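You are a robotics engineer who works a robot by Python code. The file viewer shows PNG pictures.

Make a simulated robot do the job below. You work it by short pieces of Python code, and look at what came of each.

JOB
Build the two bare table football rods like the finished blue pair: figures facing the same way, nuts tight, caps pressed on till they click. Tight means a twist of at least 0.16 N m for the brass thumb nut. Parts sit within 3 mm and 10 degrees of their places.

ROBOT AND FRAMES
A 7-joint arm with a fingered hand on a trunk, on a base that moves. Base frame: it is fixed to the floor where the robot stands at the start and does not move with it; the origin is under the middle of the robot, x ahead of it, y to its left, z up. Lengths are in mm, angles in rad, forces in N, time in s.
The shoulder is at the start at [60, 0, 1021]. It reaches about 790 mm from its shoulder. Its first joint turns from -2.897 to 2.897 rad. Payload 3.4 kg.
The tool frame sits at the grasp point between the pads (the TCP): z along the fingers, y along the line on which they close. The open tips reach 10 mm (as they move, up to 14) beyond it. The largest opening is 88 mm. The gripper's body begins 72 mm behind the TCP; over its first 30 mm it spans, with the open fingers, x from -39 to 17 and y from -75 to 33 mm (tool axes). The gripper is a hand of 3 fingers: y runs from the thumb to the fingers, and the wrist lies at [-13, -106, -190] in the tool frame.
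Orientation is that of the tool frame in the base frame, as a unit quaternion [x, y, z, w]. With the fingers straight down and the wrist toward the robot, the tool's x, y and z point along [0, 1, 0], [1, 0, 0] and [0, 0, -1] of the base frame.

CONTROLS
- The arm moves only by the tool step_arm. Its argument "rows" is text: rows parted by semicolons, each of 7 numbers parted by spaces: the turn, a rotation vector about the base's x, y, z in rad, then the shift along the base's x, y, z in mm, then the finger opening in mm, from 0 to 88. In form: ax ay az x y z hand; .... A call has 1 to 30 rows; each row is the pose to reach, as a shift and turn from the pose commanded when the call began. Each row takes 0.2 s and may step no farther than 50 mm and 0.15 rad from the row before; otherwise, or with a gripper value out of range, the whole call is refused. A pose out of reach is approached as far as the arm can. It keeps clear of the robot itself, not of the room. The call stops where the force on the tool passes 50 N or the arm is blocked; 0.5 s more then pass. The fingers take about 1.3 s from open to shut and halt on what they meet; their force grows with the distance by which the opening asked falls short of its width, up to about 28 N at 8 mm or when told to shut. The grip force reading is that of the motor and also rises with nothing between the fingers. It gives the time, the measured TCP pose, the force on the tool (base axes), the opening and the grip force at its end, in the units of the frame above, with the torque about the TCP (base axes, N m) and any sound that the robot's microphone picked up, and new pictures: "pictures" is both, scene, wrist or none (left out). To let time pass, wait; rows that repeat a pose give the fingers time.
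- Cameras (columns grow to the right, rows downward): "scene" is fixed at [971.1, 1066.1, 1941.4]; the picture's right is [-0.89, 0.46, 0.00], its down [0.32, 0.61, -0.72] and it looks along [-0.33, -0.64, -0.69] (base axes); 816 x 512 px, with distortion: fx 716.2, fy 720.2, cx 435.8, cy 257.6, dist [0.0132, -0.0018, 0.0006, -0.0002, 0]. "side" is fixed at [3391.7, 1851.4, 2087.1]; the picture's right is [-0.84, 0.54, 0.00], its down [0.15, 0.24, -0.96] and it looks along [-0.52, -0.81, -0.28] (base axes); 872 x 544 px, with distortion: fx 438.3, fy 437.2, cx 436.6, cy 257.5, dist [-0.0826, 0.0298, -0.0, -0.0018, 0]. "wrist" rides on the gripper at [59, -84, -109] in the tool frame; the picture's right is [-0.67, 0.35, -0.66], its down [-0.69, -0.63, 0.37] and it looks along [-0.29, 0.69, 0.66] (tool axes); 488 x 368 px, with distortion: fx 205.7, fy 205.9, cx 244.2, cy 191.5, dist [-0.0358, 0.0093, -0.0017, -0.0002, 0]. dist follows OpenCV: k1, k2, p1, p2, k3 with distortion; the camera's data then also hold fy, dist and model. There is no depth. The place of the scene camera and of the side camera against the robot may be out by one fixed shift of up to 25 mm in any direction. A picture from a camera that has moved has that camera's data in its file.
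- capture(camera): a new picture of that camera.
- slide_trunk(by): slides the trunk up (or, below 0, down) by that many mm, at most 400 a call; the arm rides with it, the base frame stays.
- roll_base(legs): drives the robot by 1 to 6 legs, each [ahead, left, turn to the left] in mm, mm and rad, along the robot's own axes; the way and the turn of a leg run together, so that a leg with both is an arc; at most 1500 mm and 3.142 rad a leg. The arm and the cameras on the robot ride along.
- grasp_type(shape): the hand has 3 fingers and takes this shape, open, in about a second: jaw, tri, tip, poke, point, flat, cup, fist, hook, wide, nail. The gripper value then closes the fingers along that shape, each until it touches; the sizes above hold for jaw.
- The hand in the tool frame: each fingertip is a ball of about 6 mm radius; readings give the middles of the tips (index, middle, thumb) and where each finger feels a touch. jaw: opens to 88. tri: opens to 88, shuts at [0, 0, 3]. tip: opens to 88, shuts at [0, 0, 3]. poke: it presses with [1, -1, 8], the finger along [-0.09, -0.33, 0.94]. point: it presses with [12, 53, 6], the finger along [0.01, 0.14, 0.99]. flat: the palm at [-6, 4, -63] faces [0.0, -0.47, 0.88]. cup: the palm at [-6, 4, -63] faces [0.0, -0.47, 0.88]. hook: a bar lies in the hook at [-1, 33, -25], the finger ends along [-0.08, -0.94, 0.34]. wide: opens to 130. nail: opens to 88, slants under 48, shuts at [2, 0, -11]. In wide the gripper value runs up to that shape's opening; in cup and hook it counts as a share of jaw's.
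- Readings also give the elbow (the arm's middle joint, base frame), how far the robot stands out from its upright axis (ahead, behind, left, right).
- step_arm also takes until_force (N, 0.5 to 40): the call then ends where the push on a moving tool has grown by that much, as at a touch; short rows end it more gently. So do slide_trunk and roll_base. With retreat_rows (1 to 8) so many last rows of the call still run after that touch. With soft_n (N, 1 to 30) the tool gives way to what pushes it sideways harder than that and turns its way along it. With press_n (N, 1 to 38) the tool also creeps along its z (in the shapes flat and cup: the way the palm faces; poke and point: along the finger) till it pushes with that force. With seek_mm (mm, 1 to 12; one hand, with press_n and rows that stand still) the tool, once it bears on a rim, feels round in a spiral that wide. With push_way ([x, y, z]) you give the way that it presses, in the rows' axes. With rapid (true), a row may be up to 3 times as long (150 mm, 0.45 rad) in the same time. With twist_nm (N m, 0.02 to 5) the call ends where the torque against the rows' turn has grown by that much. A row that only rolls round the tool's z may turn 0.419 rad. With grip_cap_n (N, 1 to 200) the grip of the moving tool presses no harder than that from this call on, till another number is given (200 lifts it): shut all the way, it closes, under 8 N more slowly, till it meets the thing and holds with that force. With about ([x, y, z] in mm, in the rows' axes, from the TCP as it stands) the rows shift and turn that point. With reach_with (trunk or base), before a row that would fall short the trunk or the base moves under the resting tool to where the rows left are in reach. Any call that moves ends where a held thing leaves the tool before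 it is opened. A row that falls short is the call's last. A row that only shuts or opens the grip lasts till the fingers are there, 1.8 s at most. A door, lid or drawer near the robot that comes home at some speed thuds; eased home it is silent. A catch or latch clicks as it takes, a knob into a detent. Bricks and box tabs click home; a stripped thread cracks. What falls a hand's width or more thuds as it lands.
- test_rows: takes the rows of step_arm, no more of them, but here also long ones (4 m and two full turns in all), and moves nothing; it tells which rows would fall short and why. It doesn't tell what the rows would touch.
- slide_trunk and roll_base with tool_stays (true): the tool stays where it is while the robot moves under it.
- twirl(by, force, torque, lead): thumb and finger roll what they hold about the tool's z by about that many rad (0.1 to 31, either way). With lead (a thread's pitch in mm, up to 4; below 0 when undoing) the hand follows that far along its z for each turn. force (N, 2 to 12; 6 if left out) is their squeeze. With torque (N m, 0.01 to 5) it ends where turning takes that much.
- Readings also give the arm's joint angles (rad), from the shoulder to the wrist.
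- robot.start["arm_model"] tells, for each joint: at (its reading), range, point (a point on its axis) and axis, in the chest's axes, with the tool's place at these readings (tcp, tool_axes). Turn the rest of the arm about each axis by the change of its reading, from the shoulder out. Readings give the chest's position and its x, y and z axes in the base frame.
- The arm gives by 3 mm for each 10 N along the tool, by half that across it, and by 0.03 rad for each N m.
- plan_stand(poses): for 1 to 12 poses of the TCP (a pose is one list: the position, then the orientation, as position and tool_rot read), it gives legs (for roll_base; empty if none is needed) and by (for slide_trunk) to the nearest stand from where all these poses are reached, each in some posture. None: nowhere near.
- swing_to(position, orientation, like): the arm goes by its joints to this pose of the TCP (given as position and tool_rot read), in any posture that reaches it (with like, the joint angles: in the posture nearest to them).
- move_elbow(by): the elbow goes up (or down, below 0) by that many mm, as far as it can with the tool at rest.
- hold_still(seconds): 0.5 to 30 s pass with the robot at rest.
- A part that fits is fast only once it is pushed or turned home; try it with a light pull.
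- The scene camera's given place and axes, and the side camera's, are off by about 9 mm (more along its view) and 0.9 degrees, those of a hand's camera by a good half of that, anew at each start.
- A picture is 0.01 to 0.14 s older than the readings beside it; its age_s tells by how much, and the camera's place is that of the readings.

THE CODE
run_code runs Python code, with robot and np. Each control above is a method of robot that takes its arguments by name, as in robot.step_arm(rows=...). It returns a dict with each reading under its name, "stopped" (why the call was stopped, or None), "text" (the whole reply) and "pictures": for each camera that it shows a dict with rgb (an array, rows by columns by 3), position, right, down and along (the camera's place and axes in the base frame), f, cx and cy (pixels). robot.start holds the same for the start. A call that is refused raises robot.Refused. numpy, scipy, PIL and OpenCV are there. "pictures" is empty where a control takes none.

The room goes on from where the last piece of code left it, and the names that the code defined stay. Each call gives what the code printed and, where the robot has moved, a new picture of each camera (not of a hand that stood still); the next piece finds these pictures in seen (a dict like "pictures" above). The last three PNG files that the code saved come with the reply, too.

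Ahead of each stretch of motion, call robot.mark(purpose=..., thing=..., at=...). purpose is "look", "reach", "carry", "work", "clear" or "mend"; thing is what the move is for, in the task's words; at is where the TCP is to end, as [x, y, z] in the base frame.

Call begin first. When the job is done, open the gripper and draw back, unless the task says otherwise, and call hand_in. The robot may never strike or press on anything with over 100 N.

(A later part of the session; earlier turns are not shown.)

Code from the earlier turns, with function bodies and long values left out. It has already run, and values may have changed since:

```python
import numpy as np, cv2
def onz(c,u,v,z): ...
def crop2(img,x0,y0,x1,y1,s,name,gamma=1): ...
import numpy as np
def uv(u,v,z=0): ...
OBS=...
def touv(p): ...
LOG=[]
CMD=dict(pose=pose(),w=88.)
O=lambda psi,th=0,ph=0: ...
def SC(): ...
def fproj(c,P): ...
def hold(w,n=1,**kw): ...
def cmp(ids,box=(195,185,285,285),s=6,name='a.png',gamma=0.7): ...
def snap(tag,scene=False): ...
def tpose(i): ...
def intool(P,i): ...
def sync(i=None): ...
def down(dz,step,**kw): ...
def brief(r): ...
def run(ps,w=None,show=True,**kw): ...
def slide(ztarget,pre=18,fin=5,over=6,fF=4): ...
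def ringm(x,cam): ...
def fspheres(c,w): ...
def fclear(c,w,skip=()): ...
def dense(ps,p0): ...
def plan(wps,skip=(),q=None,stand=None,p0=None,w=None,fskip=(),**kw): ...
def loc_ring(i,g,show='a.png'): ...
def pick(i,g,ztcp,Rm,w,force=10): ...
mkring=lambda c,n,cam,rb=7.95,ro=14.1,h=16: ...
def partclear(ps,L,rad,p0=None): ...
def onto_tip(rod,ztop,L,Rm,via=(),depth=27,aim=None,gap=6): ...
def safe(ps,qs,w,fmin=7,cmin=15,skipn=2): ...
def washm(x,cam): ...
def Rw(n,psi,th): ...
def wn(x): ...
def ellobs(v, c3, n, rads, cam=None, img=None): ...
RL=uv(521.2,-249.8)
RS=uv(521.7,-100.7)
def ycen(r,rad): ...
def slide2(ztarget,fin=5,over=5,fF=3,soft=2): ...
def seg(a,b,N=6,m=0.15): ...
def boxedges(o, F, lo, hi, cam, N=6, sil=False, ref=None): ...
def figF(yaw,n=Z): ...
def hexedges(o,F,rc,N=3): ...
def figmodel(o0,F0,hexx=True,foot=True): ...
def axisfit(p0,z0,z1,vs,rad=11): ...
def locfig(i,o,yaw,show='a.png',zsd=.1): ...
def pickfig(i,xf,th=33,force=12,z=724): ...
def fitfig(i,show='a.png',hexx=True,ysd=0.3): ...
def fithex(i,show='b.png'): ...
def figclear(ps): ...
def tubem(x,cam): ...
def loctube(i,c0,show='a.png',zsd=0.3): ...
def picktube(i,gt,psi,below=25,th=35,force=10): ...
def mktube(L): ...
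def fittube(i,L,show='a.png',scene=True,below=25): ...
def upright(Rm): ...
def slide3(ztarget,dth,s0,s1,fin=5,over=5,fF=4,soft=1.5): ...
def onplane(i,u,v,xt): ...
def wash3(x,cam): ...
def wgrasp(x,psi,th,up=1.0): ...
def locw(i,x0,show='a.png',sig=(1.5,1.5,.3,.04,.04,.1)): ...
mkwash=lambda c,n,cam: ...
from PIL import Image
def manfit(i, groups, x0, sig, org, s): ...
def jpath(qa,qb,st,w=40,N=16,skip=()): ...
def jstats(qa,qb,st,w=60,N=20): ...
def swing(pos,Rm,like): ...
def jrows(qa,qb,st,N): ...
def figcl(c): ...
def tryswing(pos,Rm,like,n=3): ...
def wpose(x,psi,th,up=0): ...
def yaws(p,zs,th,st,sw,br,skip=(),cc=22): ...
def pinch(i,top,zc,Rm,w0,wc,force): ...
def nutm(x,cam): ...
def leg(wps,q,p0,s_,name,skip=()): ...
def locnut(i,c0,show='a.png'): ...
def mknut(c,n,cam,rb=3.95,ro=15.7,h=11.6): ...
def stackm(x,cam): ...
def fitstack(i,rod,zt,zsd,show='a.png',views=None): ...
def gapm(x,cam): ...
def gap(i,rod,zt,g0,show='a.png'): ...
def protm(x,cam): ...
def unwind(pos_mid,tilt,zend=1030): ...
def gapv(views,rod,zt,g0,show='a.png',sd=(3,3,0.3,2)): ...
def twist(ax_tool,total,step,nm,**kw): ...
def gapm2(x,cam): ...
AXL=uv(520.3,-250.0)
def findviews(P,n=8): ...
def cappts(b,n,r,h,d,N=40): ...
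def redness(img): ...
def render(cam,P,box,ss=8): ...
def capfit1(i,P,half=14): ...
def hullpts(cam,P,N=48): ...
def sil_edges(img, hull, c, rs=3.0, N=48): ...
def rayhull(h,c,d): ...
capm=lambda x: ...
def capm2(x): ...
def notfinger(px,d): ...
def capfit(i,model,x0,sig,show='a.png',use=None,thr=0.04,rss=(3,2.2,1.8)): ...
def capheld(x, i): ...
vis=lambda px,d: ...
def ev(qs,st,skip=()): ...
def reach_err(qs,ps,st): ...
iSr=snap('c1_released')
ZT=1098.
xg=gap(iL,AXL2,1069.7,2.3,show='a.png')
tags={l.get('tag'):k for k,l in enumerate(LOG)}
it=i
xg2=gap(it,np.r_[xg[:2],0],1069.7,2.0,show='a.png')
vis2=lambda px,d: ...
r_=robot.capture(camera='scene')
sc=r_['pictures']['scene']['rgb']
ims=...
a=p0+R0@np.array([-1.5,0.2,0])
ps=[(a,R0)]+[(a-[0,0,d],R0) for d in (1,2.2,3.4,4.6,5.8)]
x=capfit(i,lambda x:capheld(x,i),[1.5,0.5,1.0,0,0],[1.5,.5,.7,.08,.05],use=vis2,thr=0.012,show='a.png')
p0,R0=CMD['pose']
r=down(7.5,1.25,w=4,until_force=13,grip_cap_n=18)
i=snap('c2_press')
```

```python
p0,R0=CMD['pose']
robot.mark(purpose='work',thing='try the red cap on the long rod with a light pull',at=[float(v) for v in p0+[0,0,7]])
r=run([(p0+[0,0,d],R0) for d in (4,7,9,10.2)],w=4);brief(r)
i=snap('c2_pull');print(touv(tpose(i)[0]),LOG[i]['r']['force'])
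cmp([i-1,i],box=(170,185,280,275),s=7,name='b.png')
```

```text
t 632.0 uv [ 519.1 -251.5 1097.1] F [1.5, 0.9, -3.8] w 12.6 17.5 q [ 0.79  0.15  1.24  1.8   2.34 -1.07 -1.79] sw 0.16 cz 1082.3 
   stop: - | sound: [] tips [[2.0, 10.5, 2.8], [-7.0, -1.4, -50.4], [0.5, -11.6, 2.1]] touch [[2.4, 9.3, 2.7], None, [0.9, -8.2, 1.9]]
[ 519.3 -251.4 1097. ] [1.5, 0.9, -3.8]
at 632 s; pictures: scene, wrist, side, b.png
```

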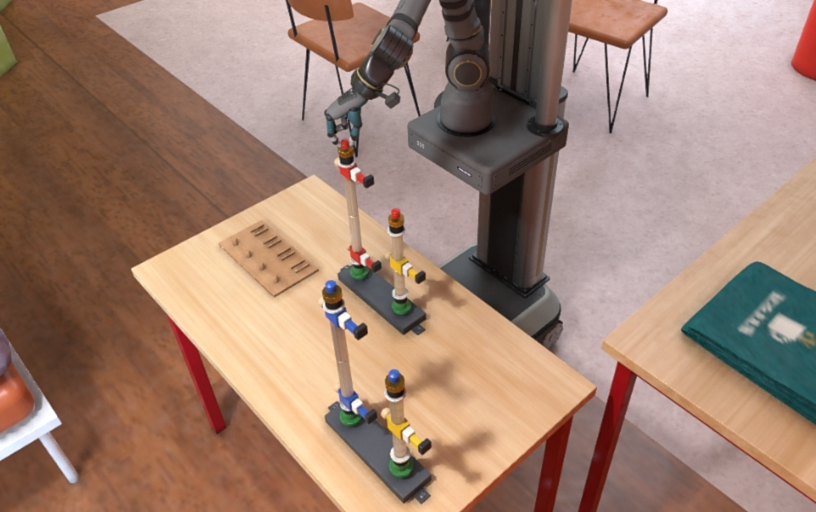

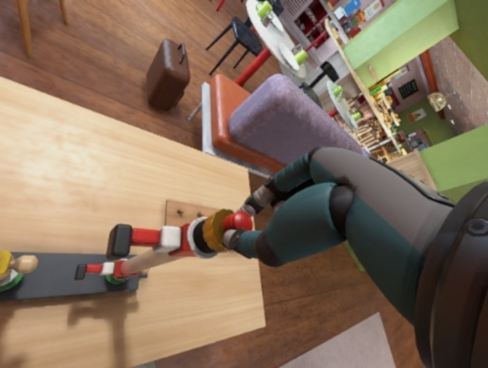

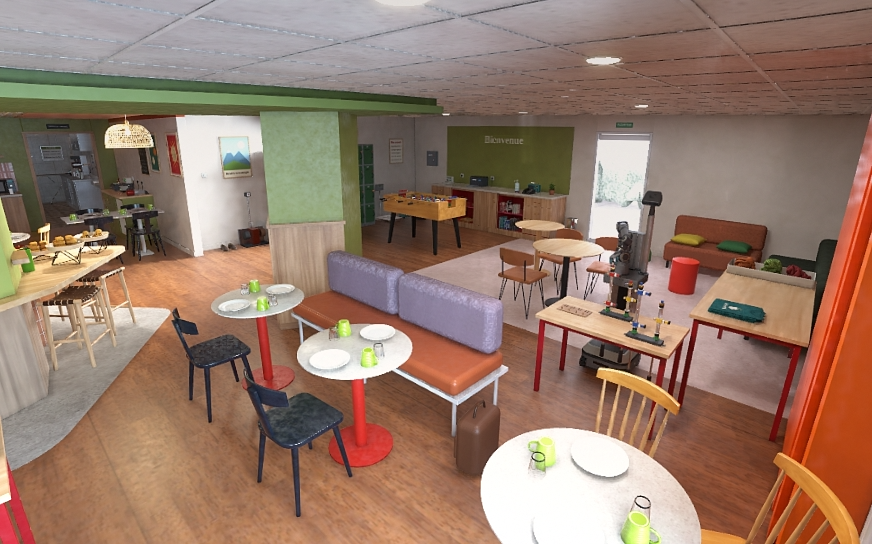

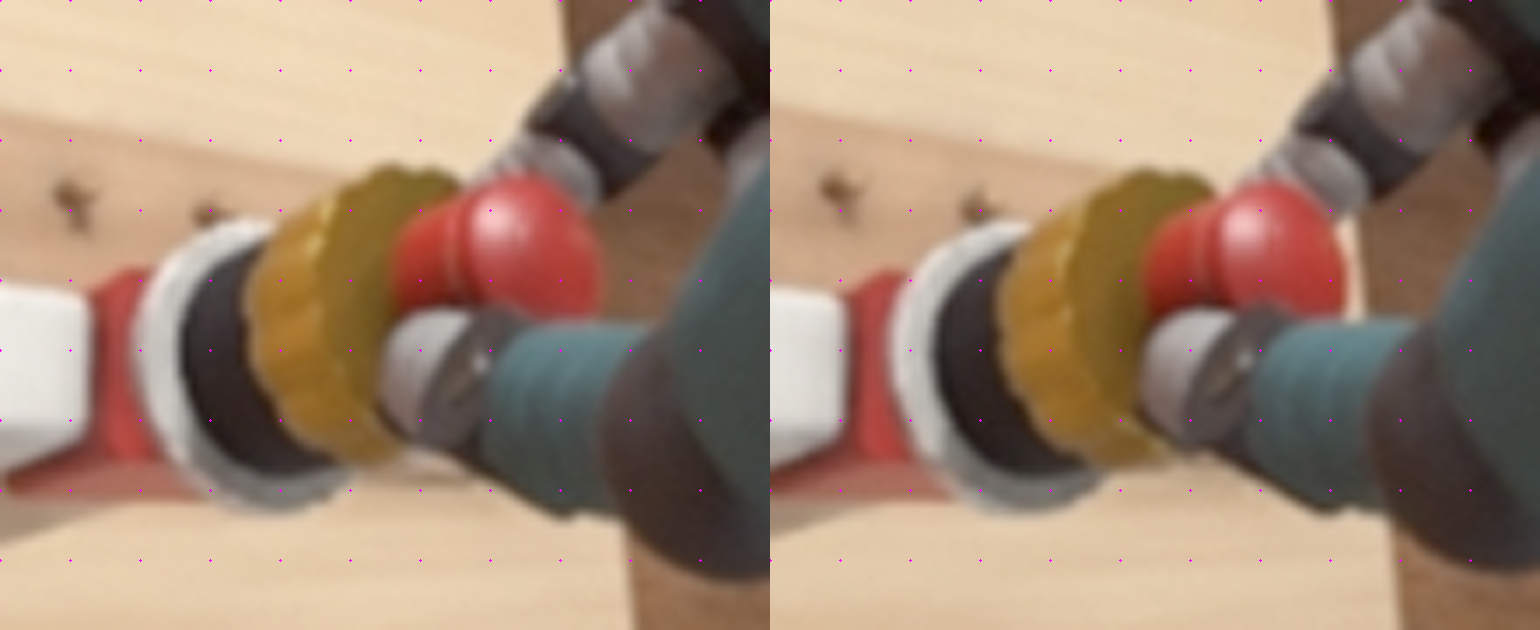

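```python
OBS['Lcap']=(np.r_[AXL[:2],1094.],np.r_[AXL[:2],1096.],9)
p0,R0=CMD['pose']
wps=[(np.r_[p0[:2],1150.],R0),(uv(490,-380,1175),O(-45))]
ps,qs=plan(wps,w=50,blend=30)
robot.mark(purpose='clear',thing='red cap on the long rod',at=[float(v) for v in wps[-1][0]])
r=hold(50,grip_cap_n=10);brief(r);iLr=snap('c2_released')
assert r['width']>40
r=run(ps,w=60);brief(r);iE=snap('end',True)
cmp([iSr,iLr],box=(170,185,280,275),s=7,name='b.png')
sc=robot.capture(camera='scene')['pictures']['scene']['rgb']
crop2(sc,300,130,460,510,3,'a.png',0.9)
```

```text
rows 6 minclear (72, 'Lcap', 'hand') at 0 jm -0.01 at 5 min|q6| 1.05 end q [ 1.04 -0.22  0.93  1.74  2.88 -1.05 -2.35] sw -0.24 maxdq 0.22
   fingers (17, 'Lcap') at 0 [23, 45, 64, 93, 115, 128]
t 633.5 uv [ 518.7 -250.7 1099.9] F [0.4, -0.8, -0.1] w 49.4 0.0 q [ 0.78  0.15  1.24  1.79  2.34 -1.08 -1.79] sw 0.16 cz 1082.4 
   stop: - | sound: [] tips [[0.3, 31.7, 2.6], [-7.0, -2.5, -40.3], [-0.3, -31.5, 2.8]] touch None
t 635.2 uv [ 489.7 -378.4 1174.4] F [0.1, 0.1, -0.3] w 59.8 0.0 q [ 0.91 -0.19  0.84  1.73  2.82 -1.07 -2.31] sw -0.19 cz 1082.0 
   stop: - | sound: [] tips [[0.3, 36.2, 3.9], [-7.0, -2.5, -40.3], [0.1, -37.1, 3.5]] touch None
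at 635 s; pictures: scene, wrist, side, b.png, a.png
```

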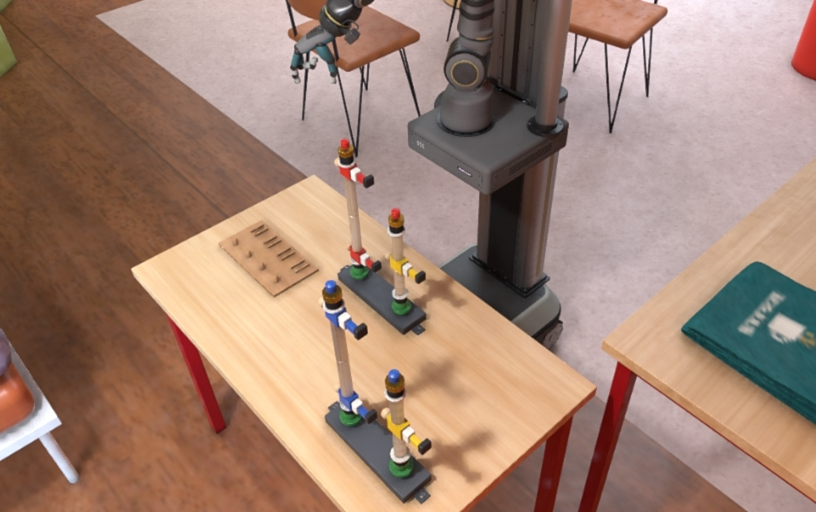

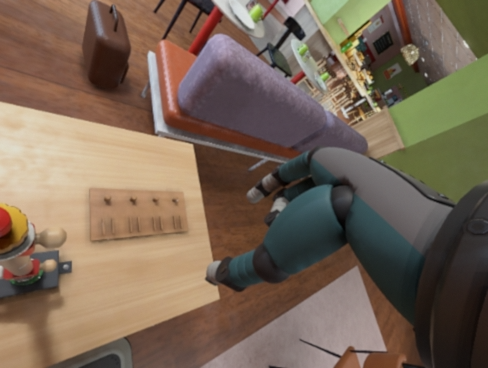

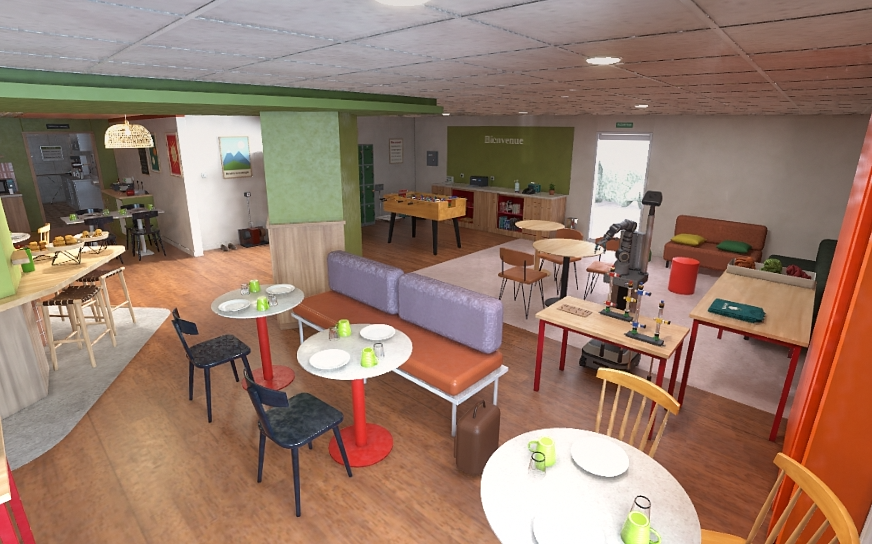

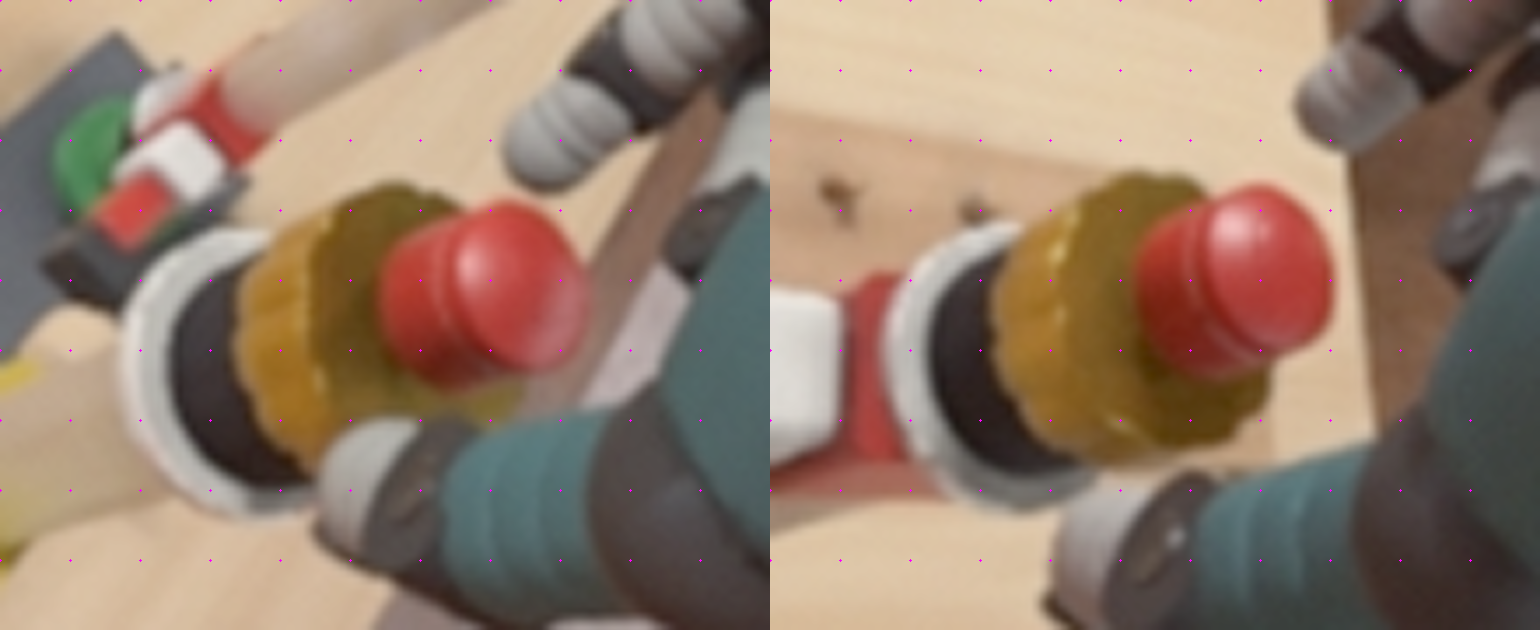

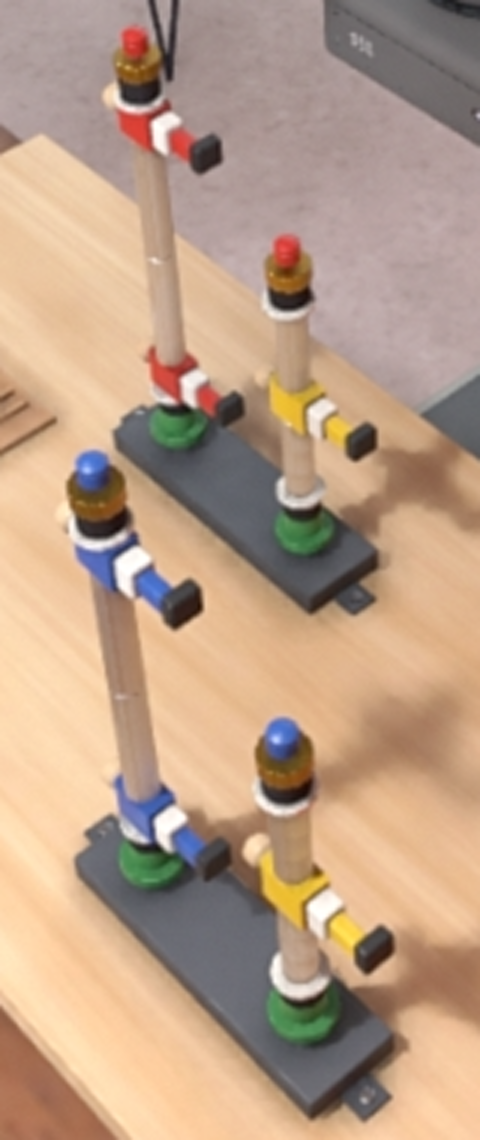

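```python
imgs=[robot.capture(camera='scene')['pictures']['scene']['rgb'].astype(float) for _ in range(4)];sc=np.mean(imgs,0);c=SC()
def blob(px,f,rad=9):
    x0,y0=int(px[0])-rad,int(px[1])-rad;a=sc[y0:y0+2*rad+1,x0:x0+2*rad+1];w=f(a);yy,xx=np.mgrid[:2*rad+1,:2*rad+1]
    w=w*(np.hypot(xx-rad,yy-rad)<=rad);return np.array([x0+(w*xx).sum()/w.sum(),y0+(w*yy).sum()/w.sum()])
dark=lambda a:np.clip((85-a.max(2))/20,0,1)
FLp,FSp=uv(784,49),uv(784,198)
for nm,px,z,rod in [('L top',(368,180.5),1033,RL),('L low',(376,265.5),794,RL),('S',(420,276.5),869,RS),('FL top',(360.5,331),1033,FLp),('FL low',(370.5,416),794,FLp),('FS',(424,446),869,FSp)]:
    p=blob(px,dark,7);d=touv(onz(c,p[0],p[1],z))-touv(rod);print(nm,p.round(1),'foot',d[:2].round(1),'heading from +V',round(np.degrees(np.arctan2(d[0],d[1])),1))
# distance cap centre to nut centre, along the rod
red=lambda a:np.clip(((a[...,0]-a[...,1])/(a[...,0]+a[...,1]+1)-0.3)/0.1,0,1)*np.clip((a[...,2]/(a[...,1]+1)-0.6)/0.2,0,1)
blue=lambda a:np.clip(((a[...,2]-a[...,0])/(a[...,2]+a[...,0]+1)-0.1)/0.1,0,1)
def zon(px,rod):
    zs=np.arange(950,1130,.1);P=np.c_[np.tile(rod[:2],(len(zs),1)),zs];d=np.linalg.norm(fproj(c,P)-px,axis=1);return round(zs[d.argmin()],1),round(d.min(),1)
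for nm,px,f,rod in [('L',(345,144),red,RL),('S',(396,213),red,RS),('FL',(331,286),blue,FLp),('FS',(394,376),blue,FSp)]:
    p=blob(px,f,9);print(nm,'cap centre z',zon(p,rod))
ims=[cv2.resize(sc[y-22:y+22,x_-16:x_+16].astype(np.uint8),(384,528),interpolation=cv2.INTER_CUBIC) for x_,y in [(346,156),(332,300),(396,225),(395,389)]]
Image.fromarray(np.hstack(ims)).save('a.png')
Image.fromarray(np.vstack([robot.start['pictures']['scene']['rgb'],sc.astype(np.uint8)])).save('b.png')
```

```text
L top [368.5 181.2] foot [-5.1 61.4] heading from +V -4.7
L low [376.2 266.5] foot [-4.4 63. ] heading from +V -4.0
S [420.2 277. ] foot [-4.8 63.1] heading from +V -4.4
FL top [360.7 331.2] foot [-5.5 60.3] heading from +V -5.2
FL low [371.2 416.8] foot [-4.9 62.3] heading from +V -4.5
FS [424.8 446.2] foot [-4.2 62.2] heading from +V -3.9
L cap centre z (np.float64(1097.3), np.float64(0.6))
S cap centre z (np.float64(1007.3), np.float64(0.5))
FL cap centre z (np.float64(1096.7), np.float64(1.0))
FS cap centre z (np.float64(1005.5), np.float64(1.3))
at 635 s; pictures: a.png, b.png
```

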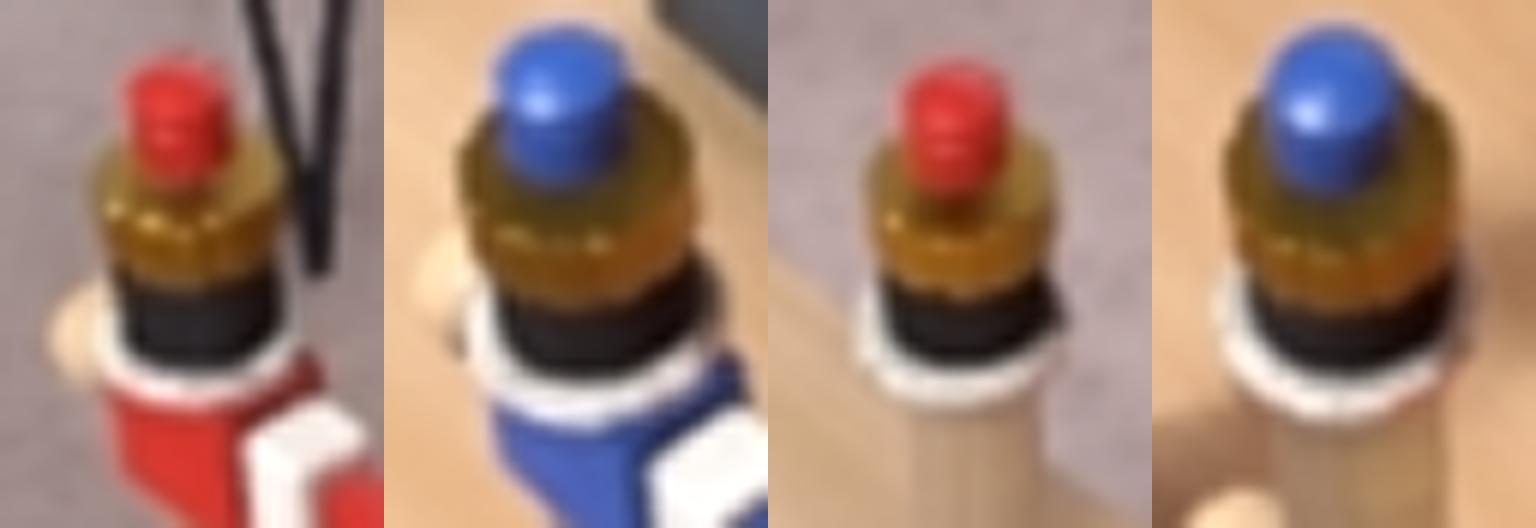

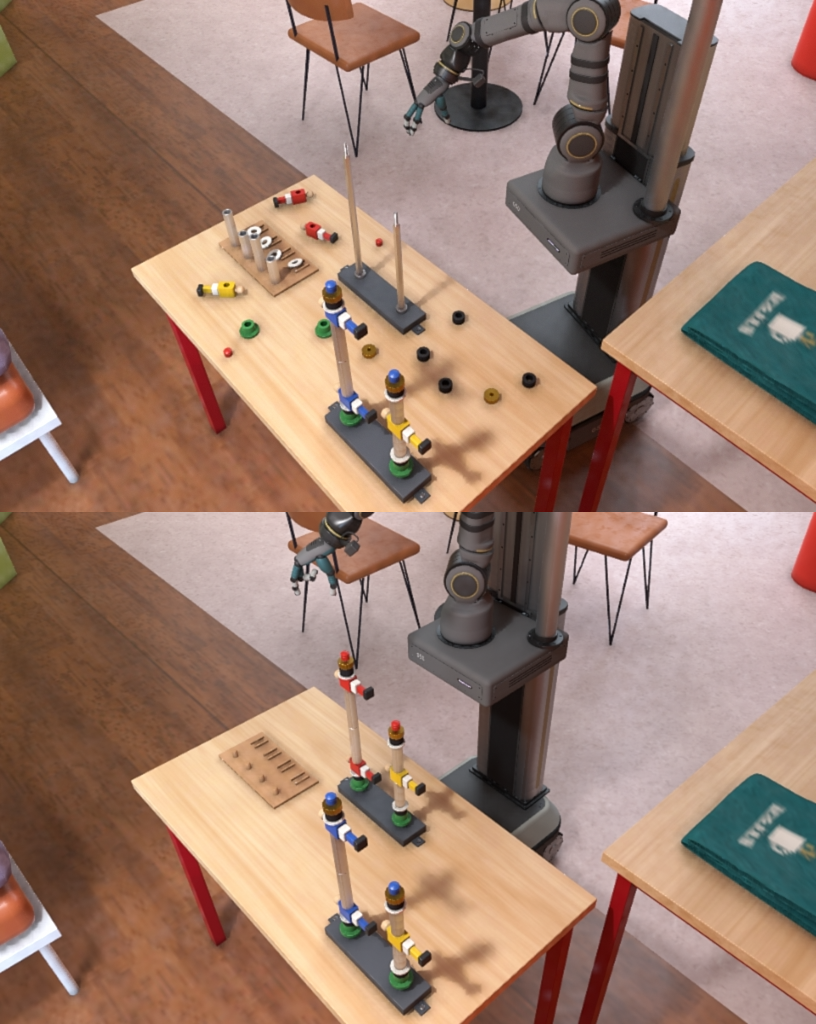

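Request:
hand_in()

```text
Handed in.
```

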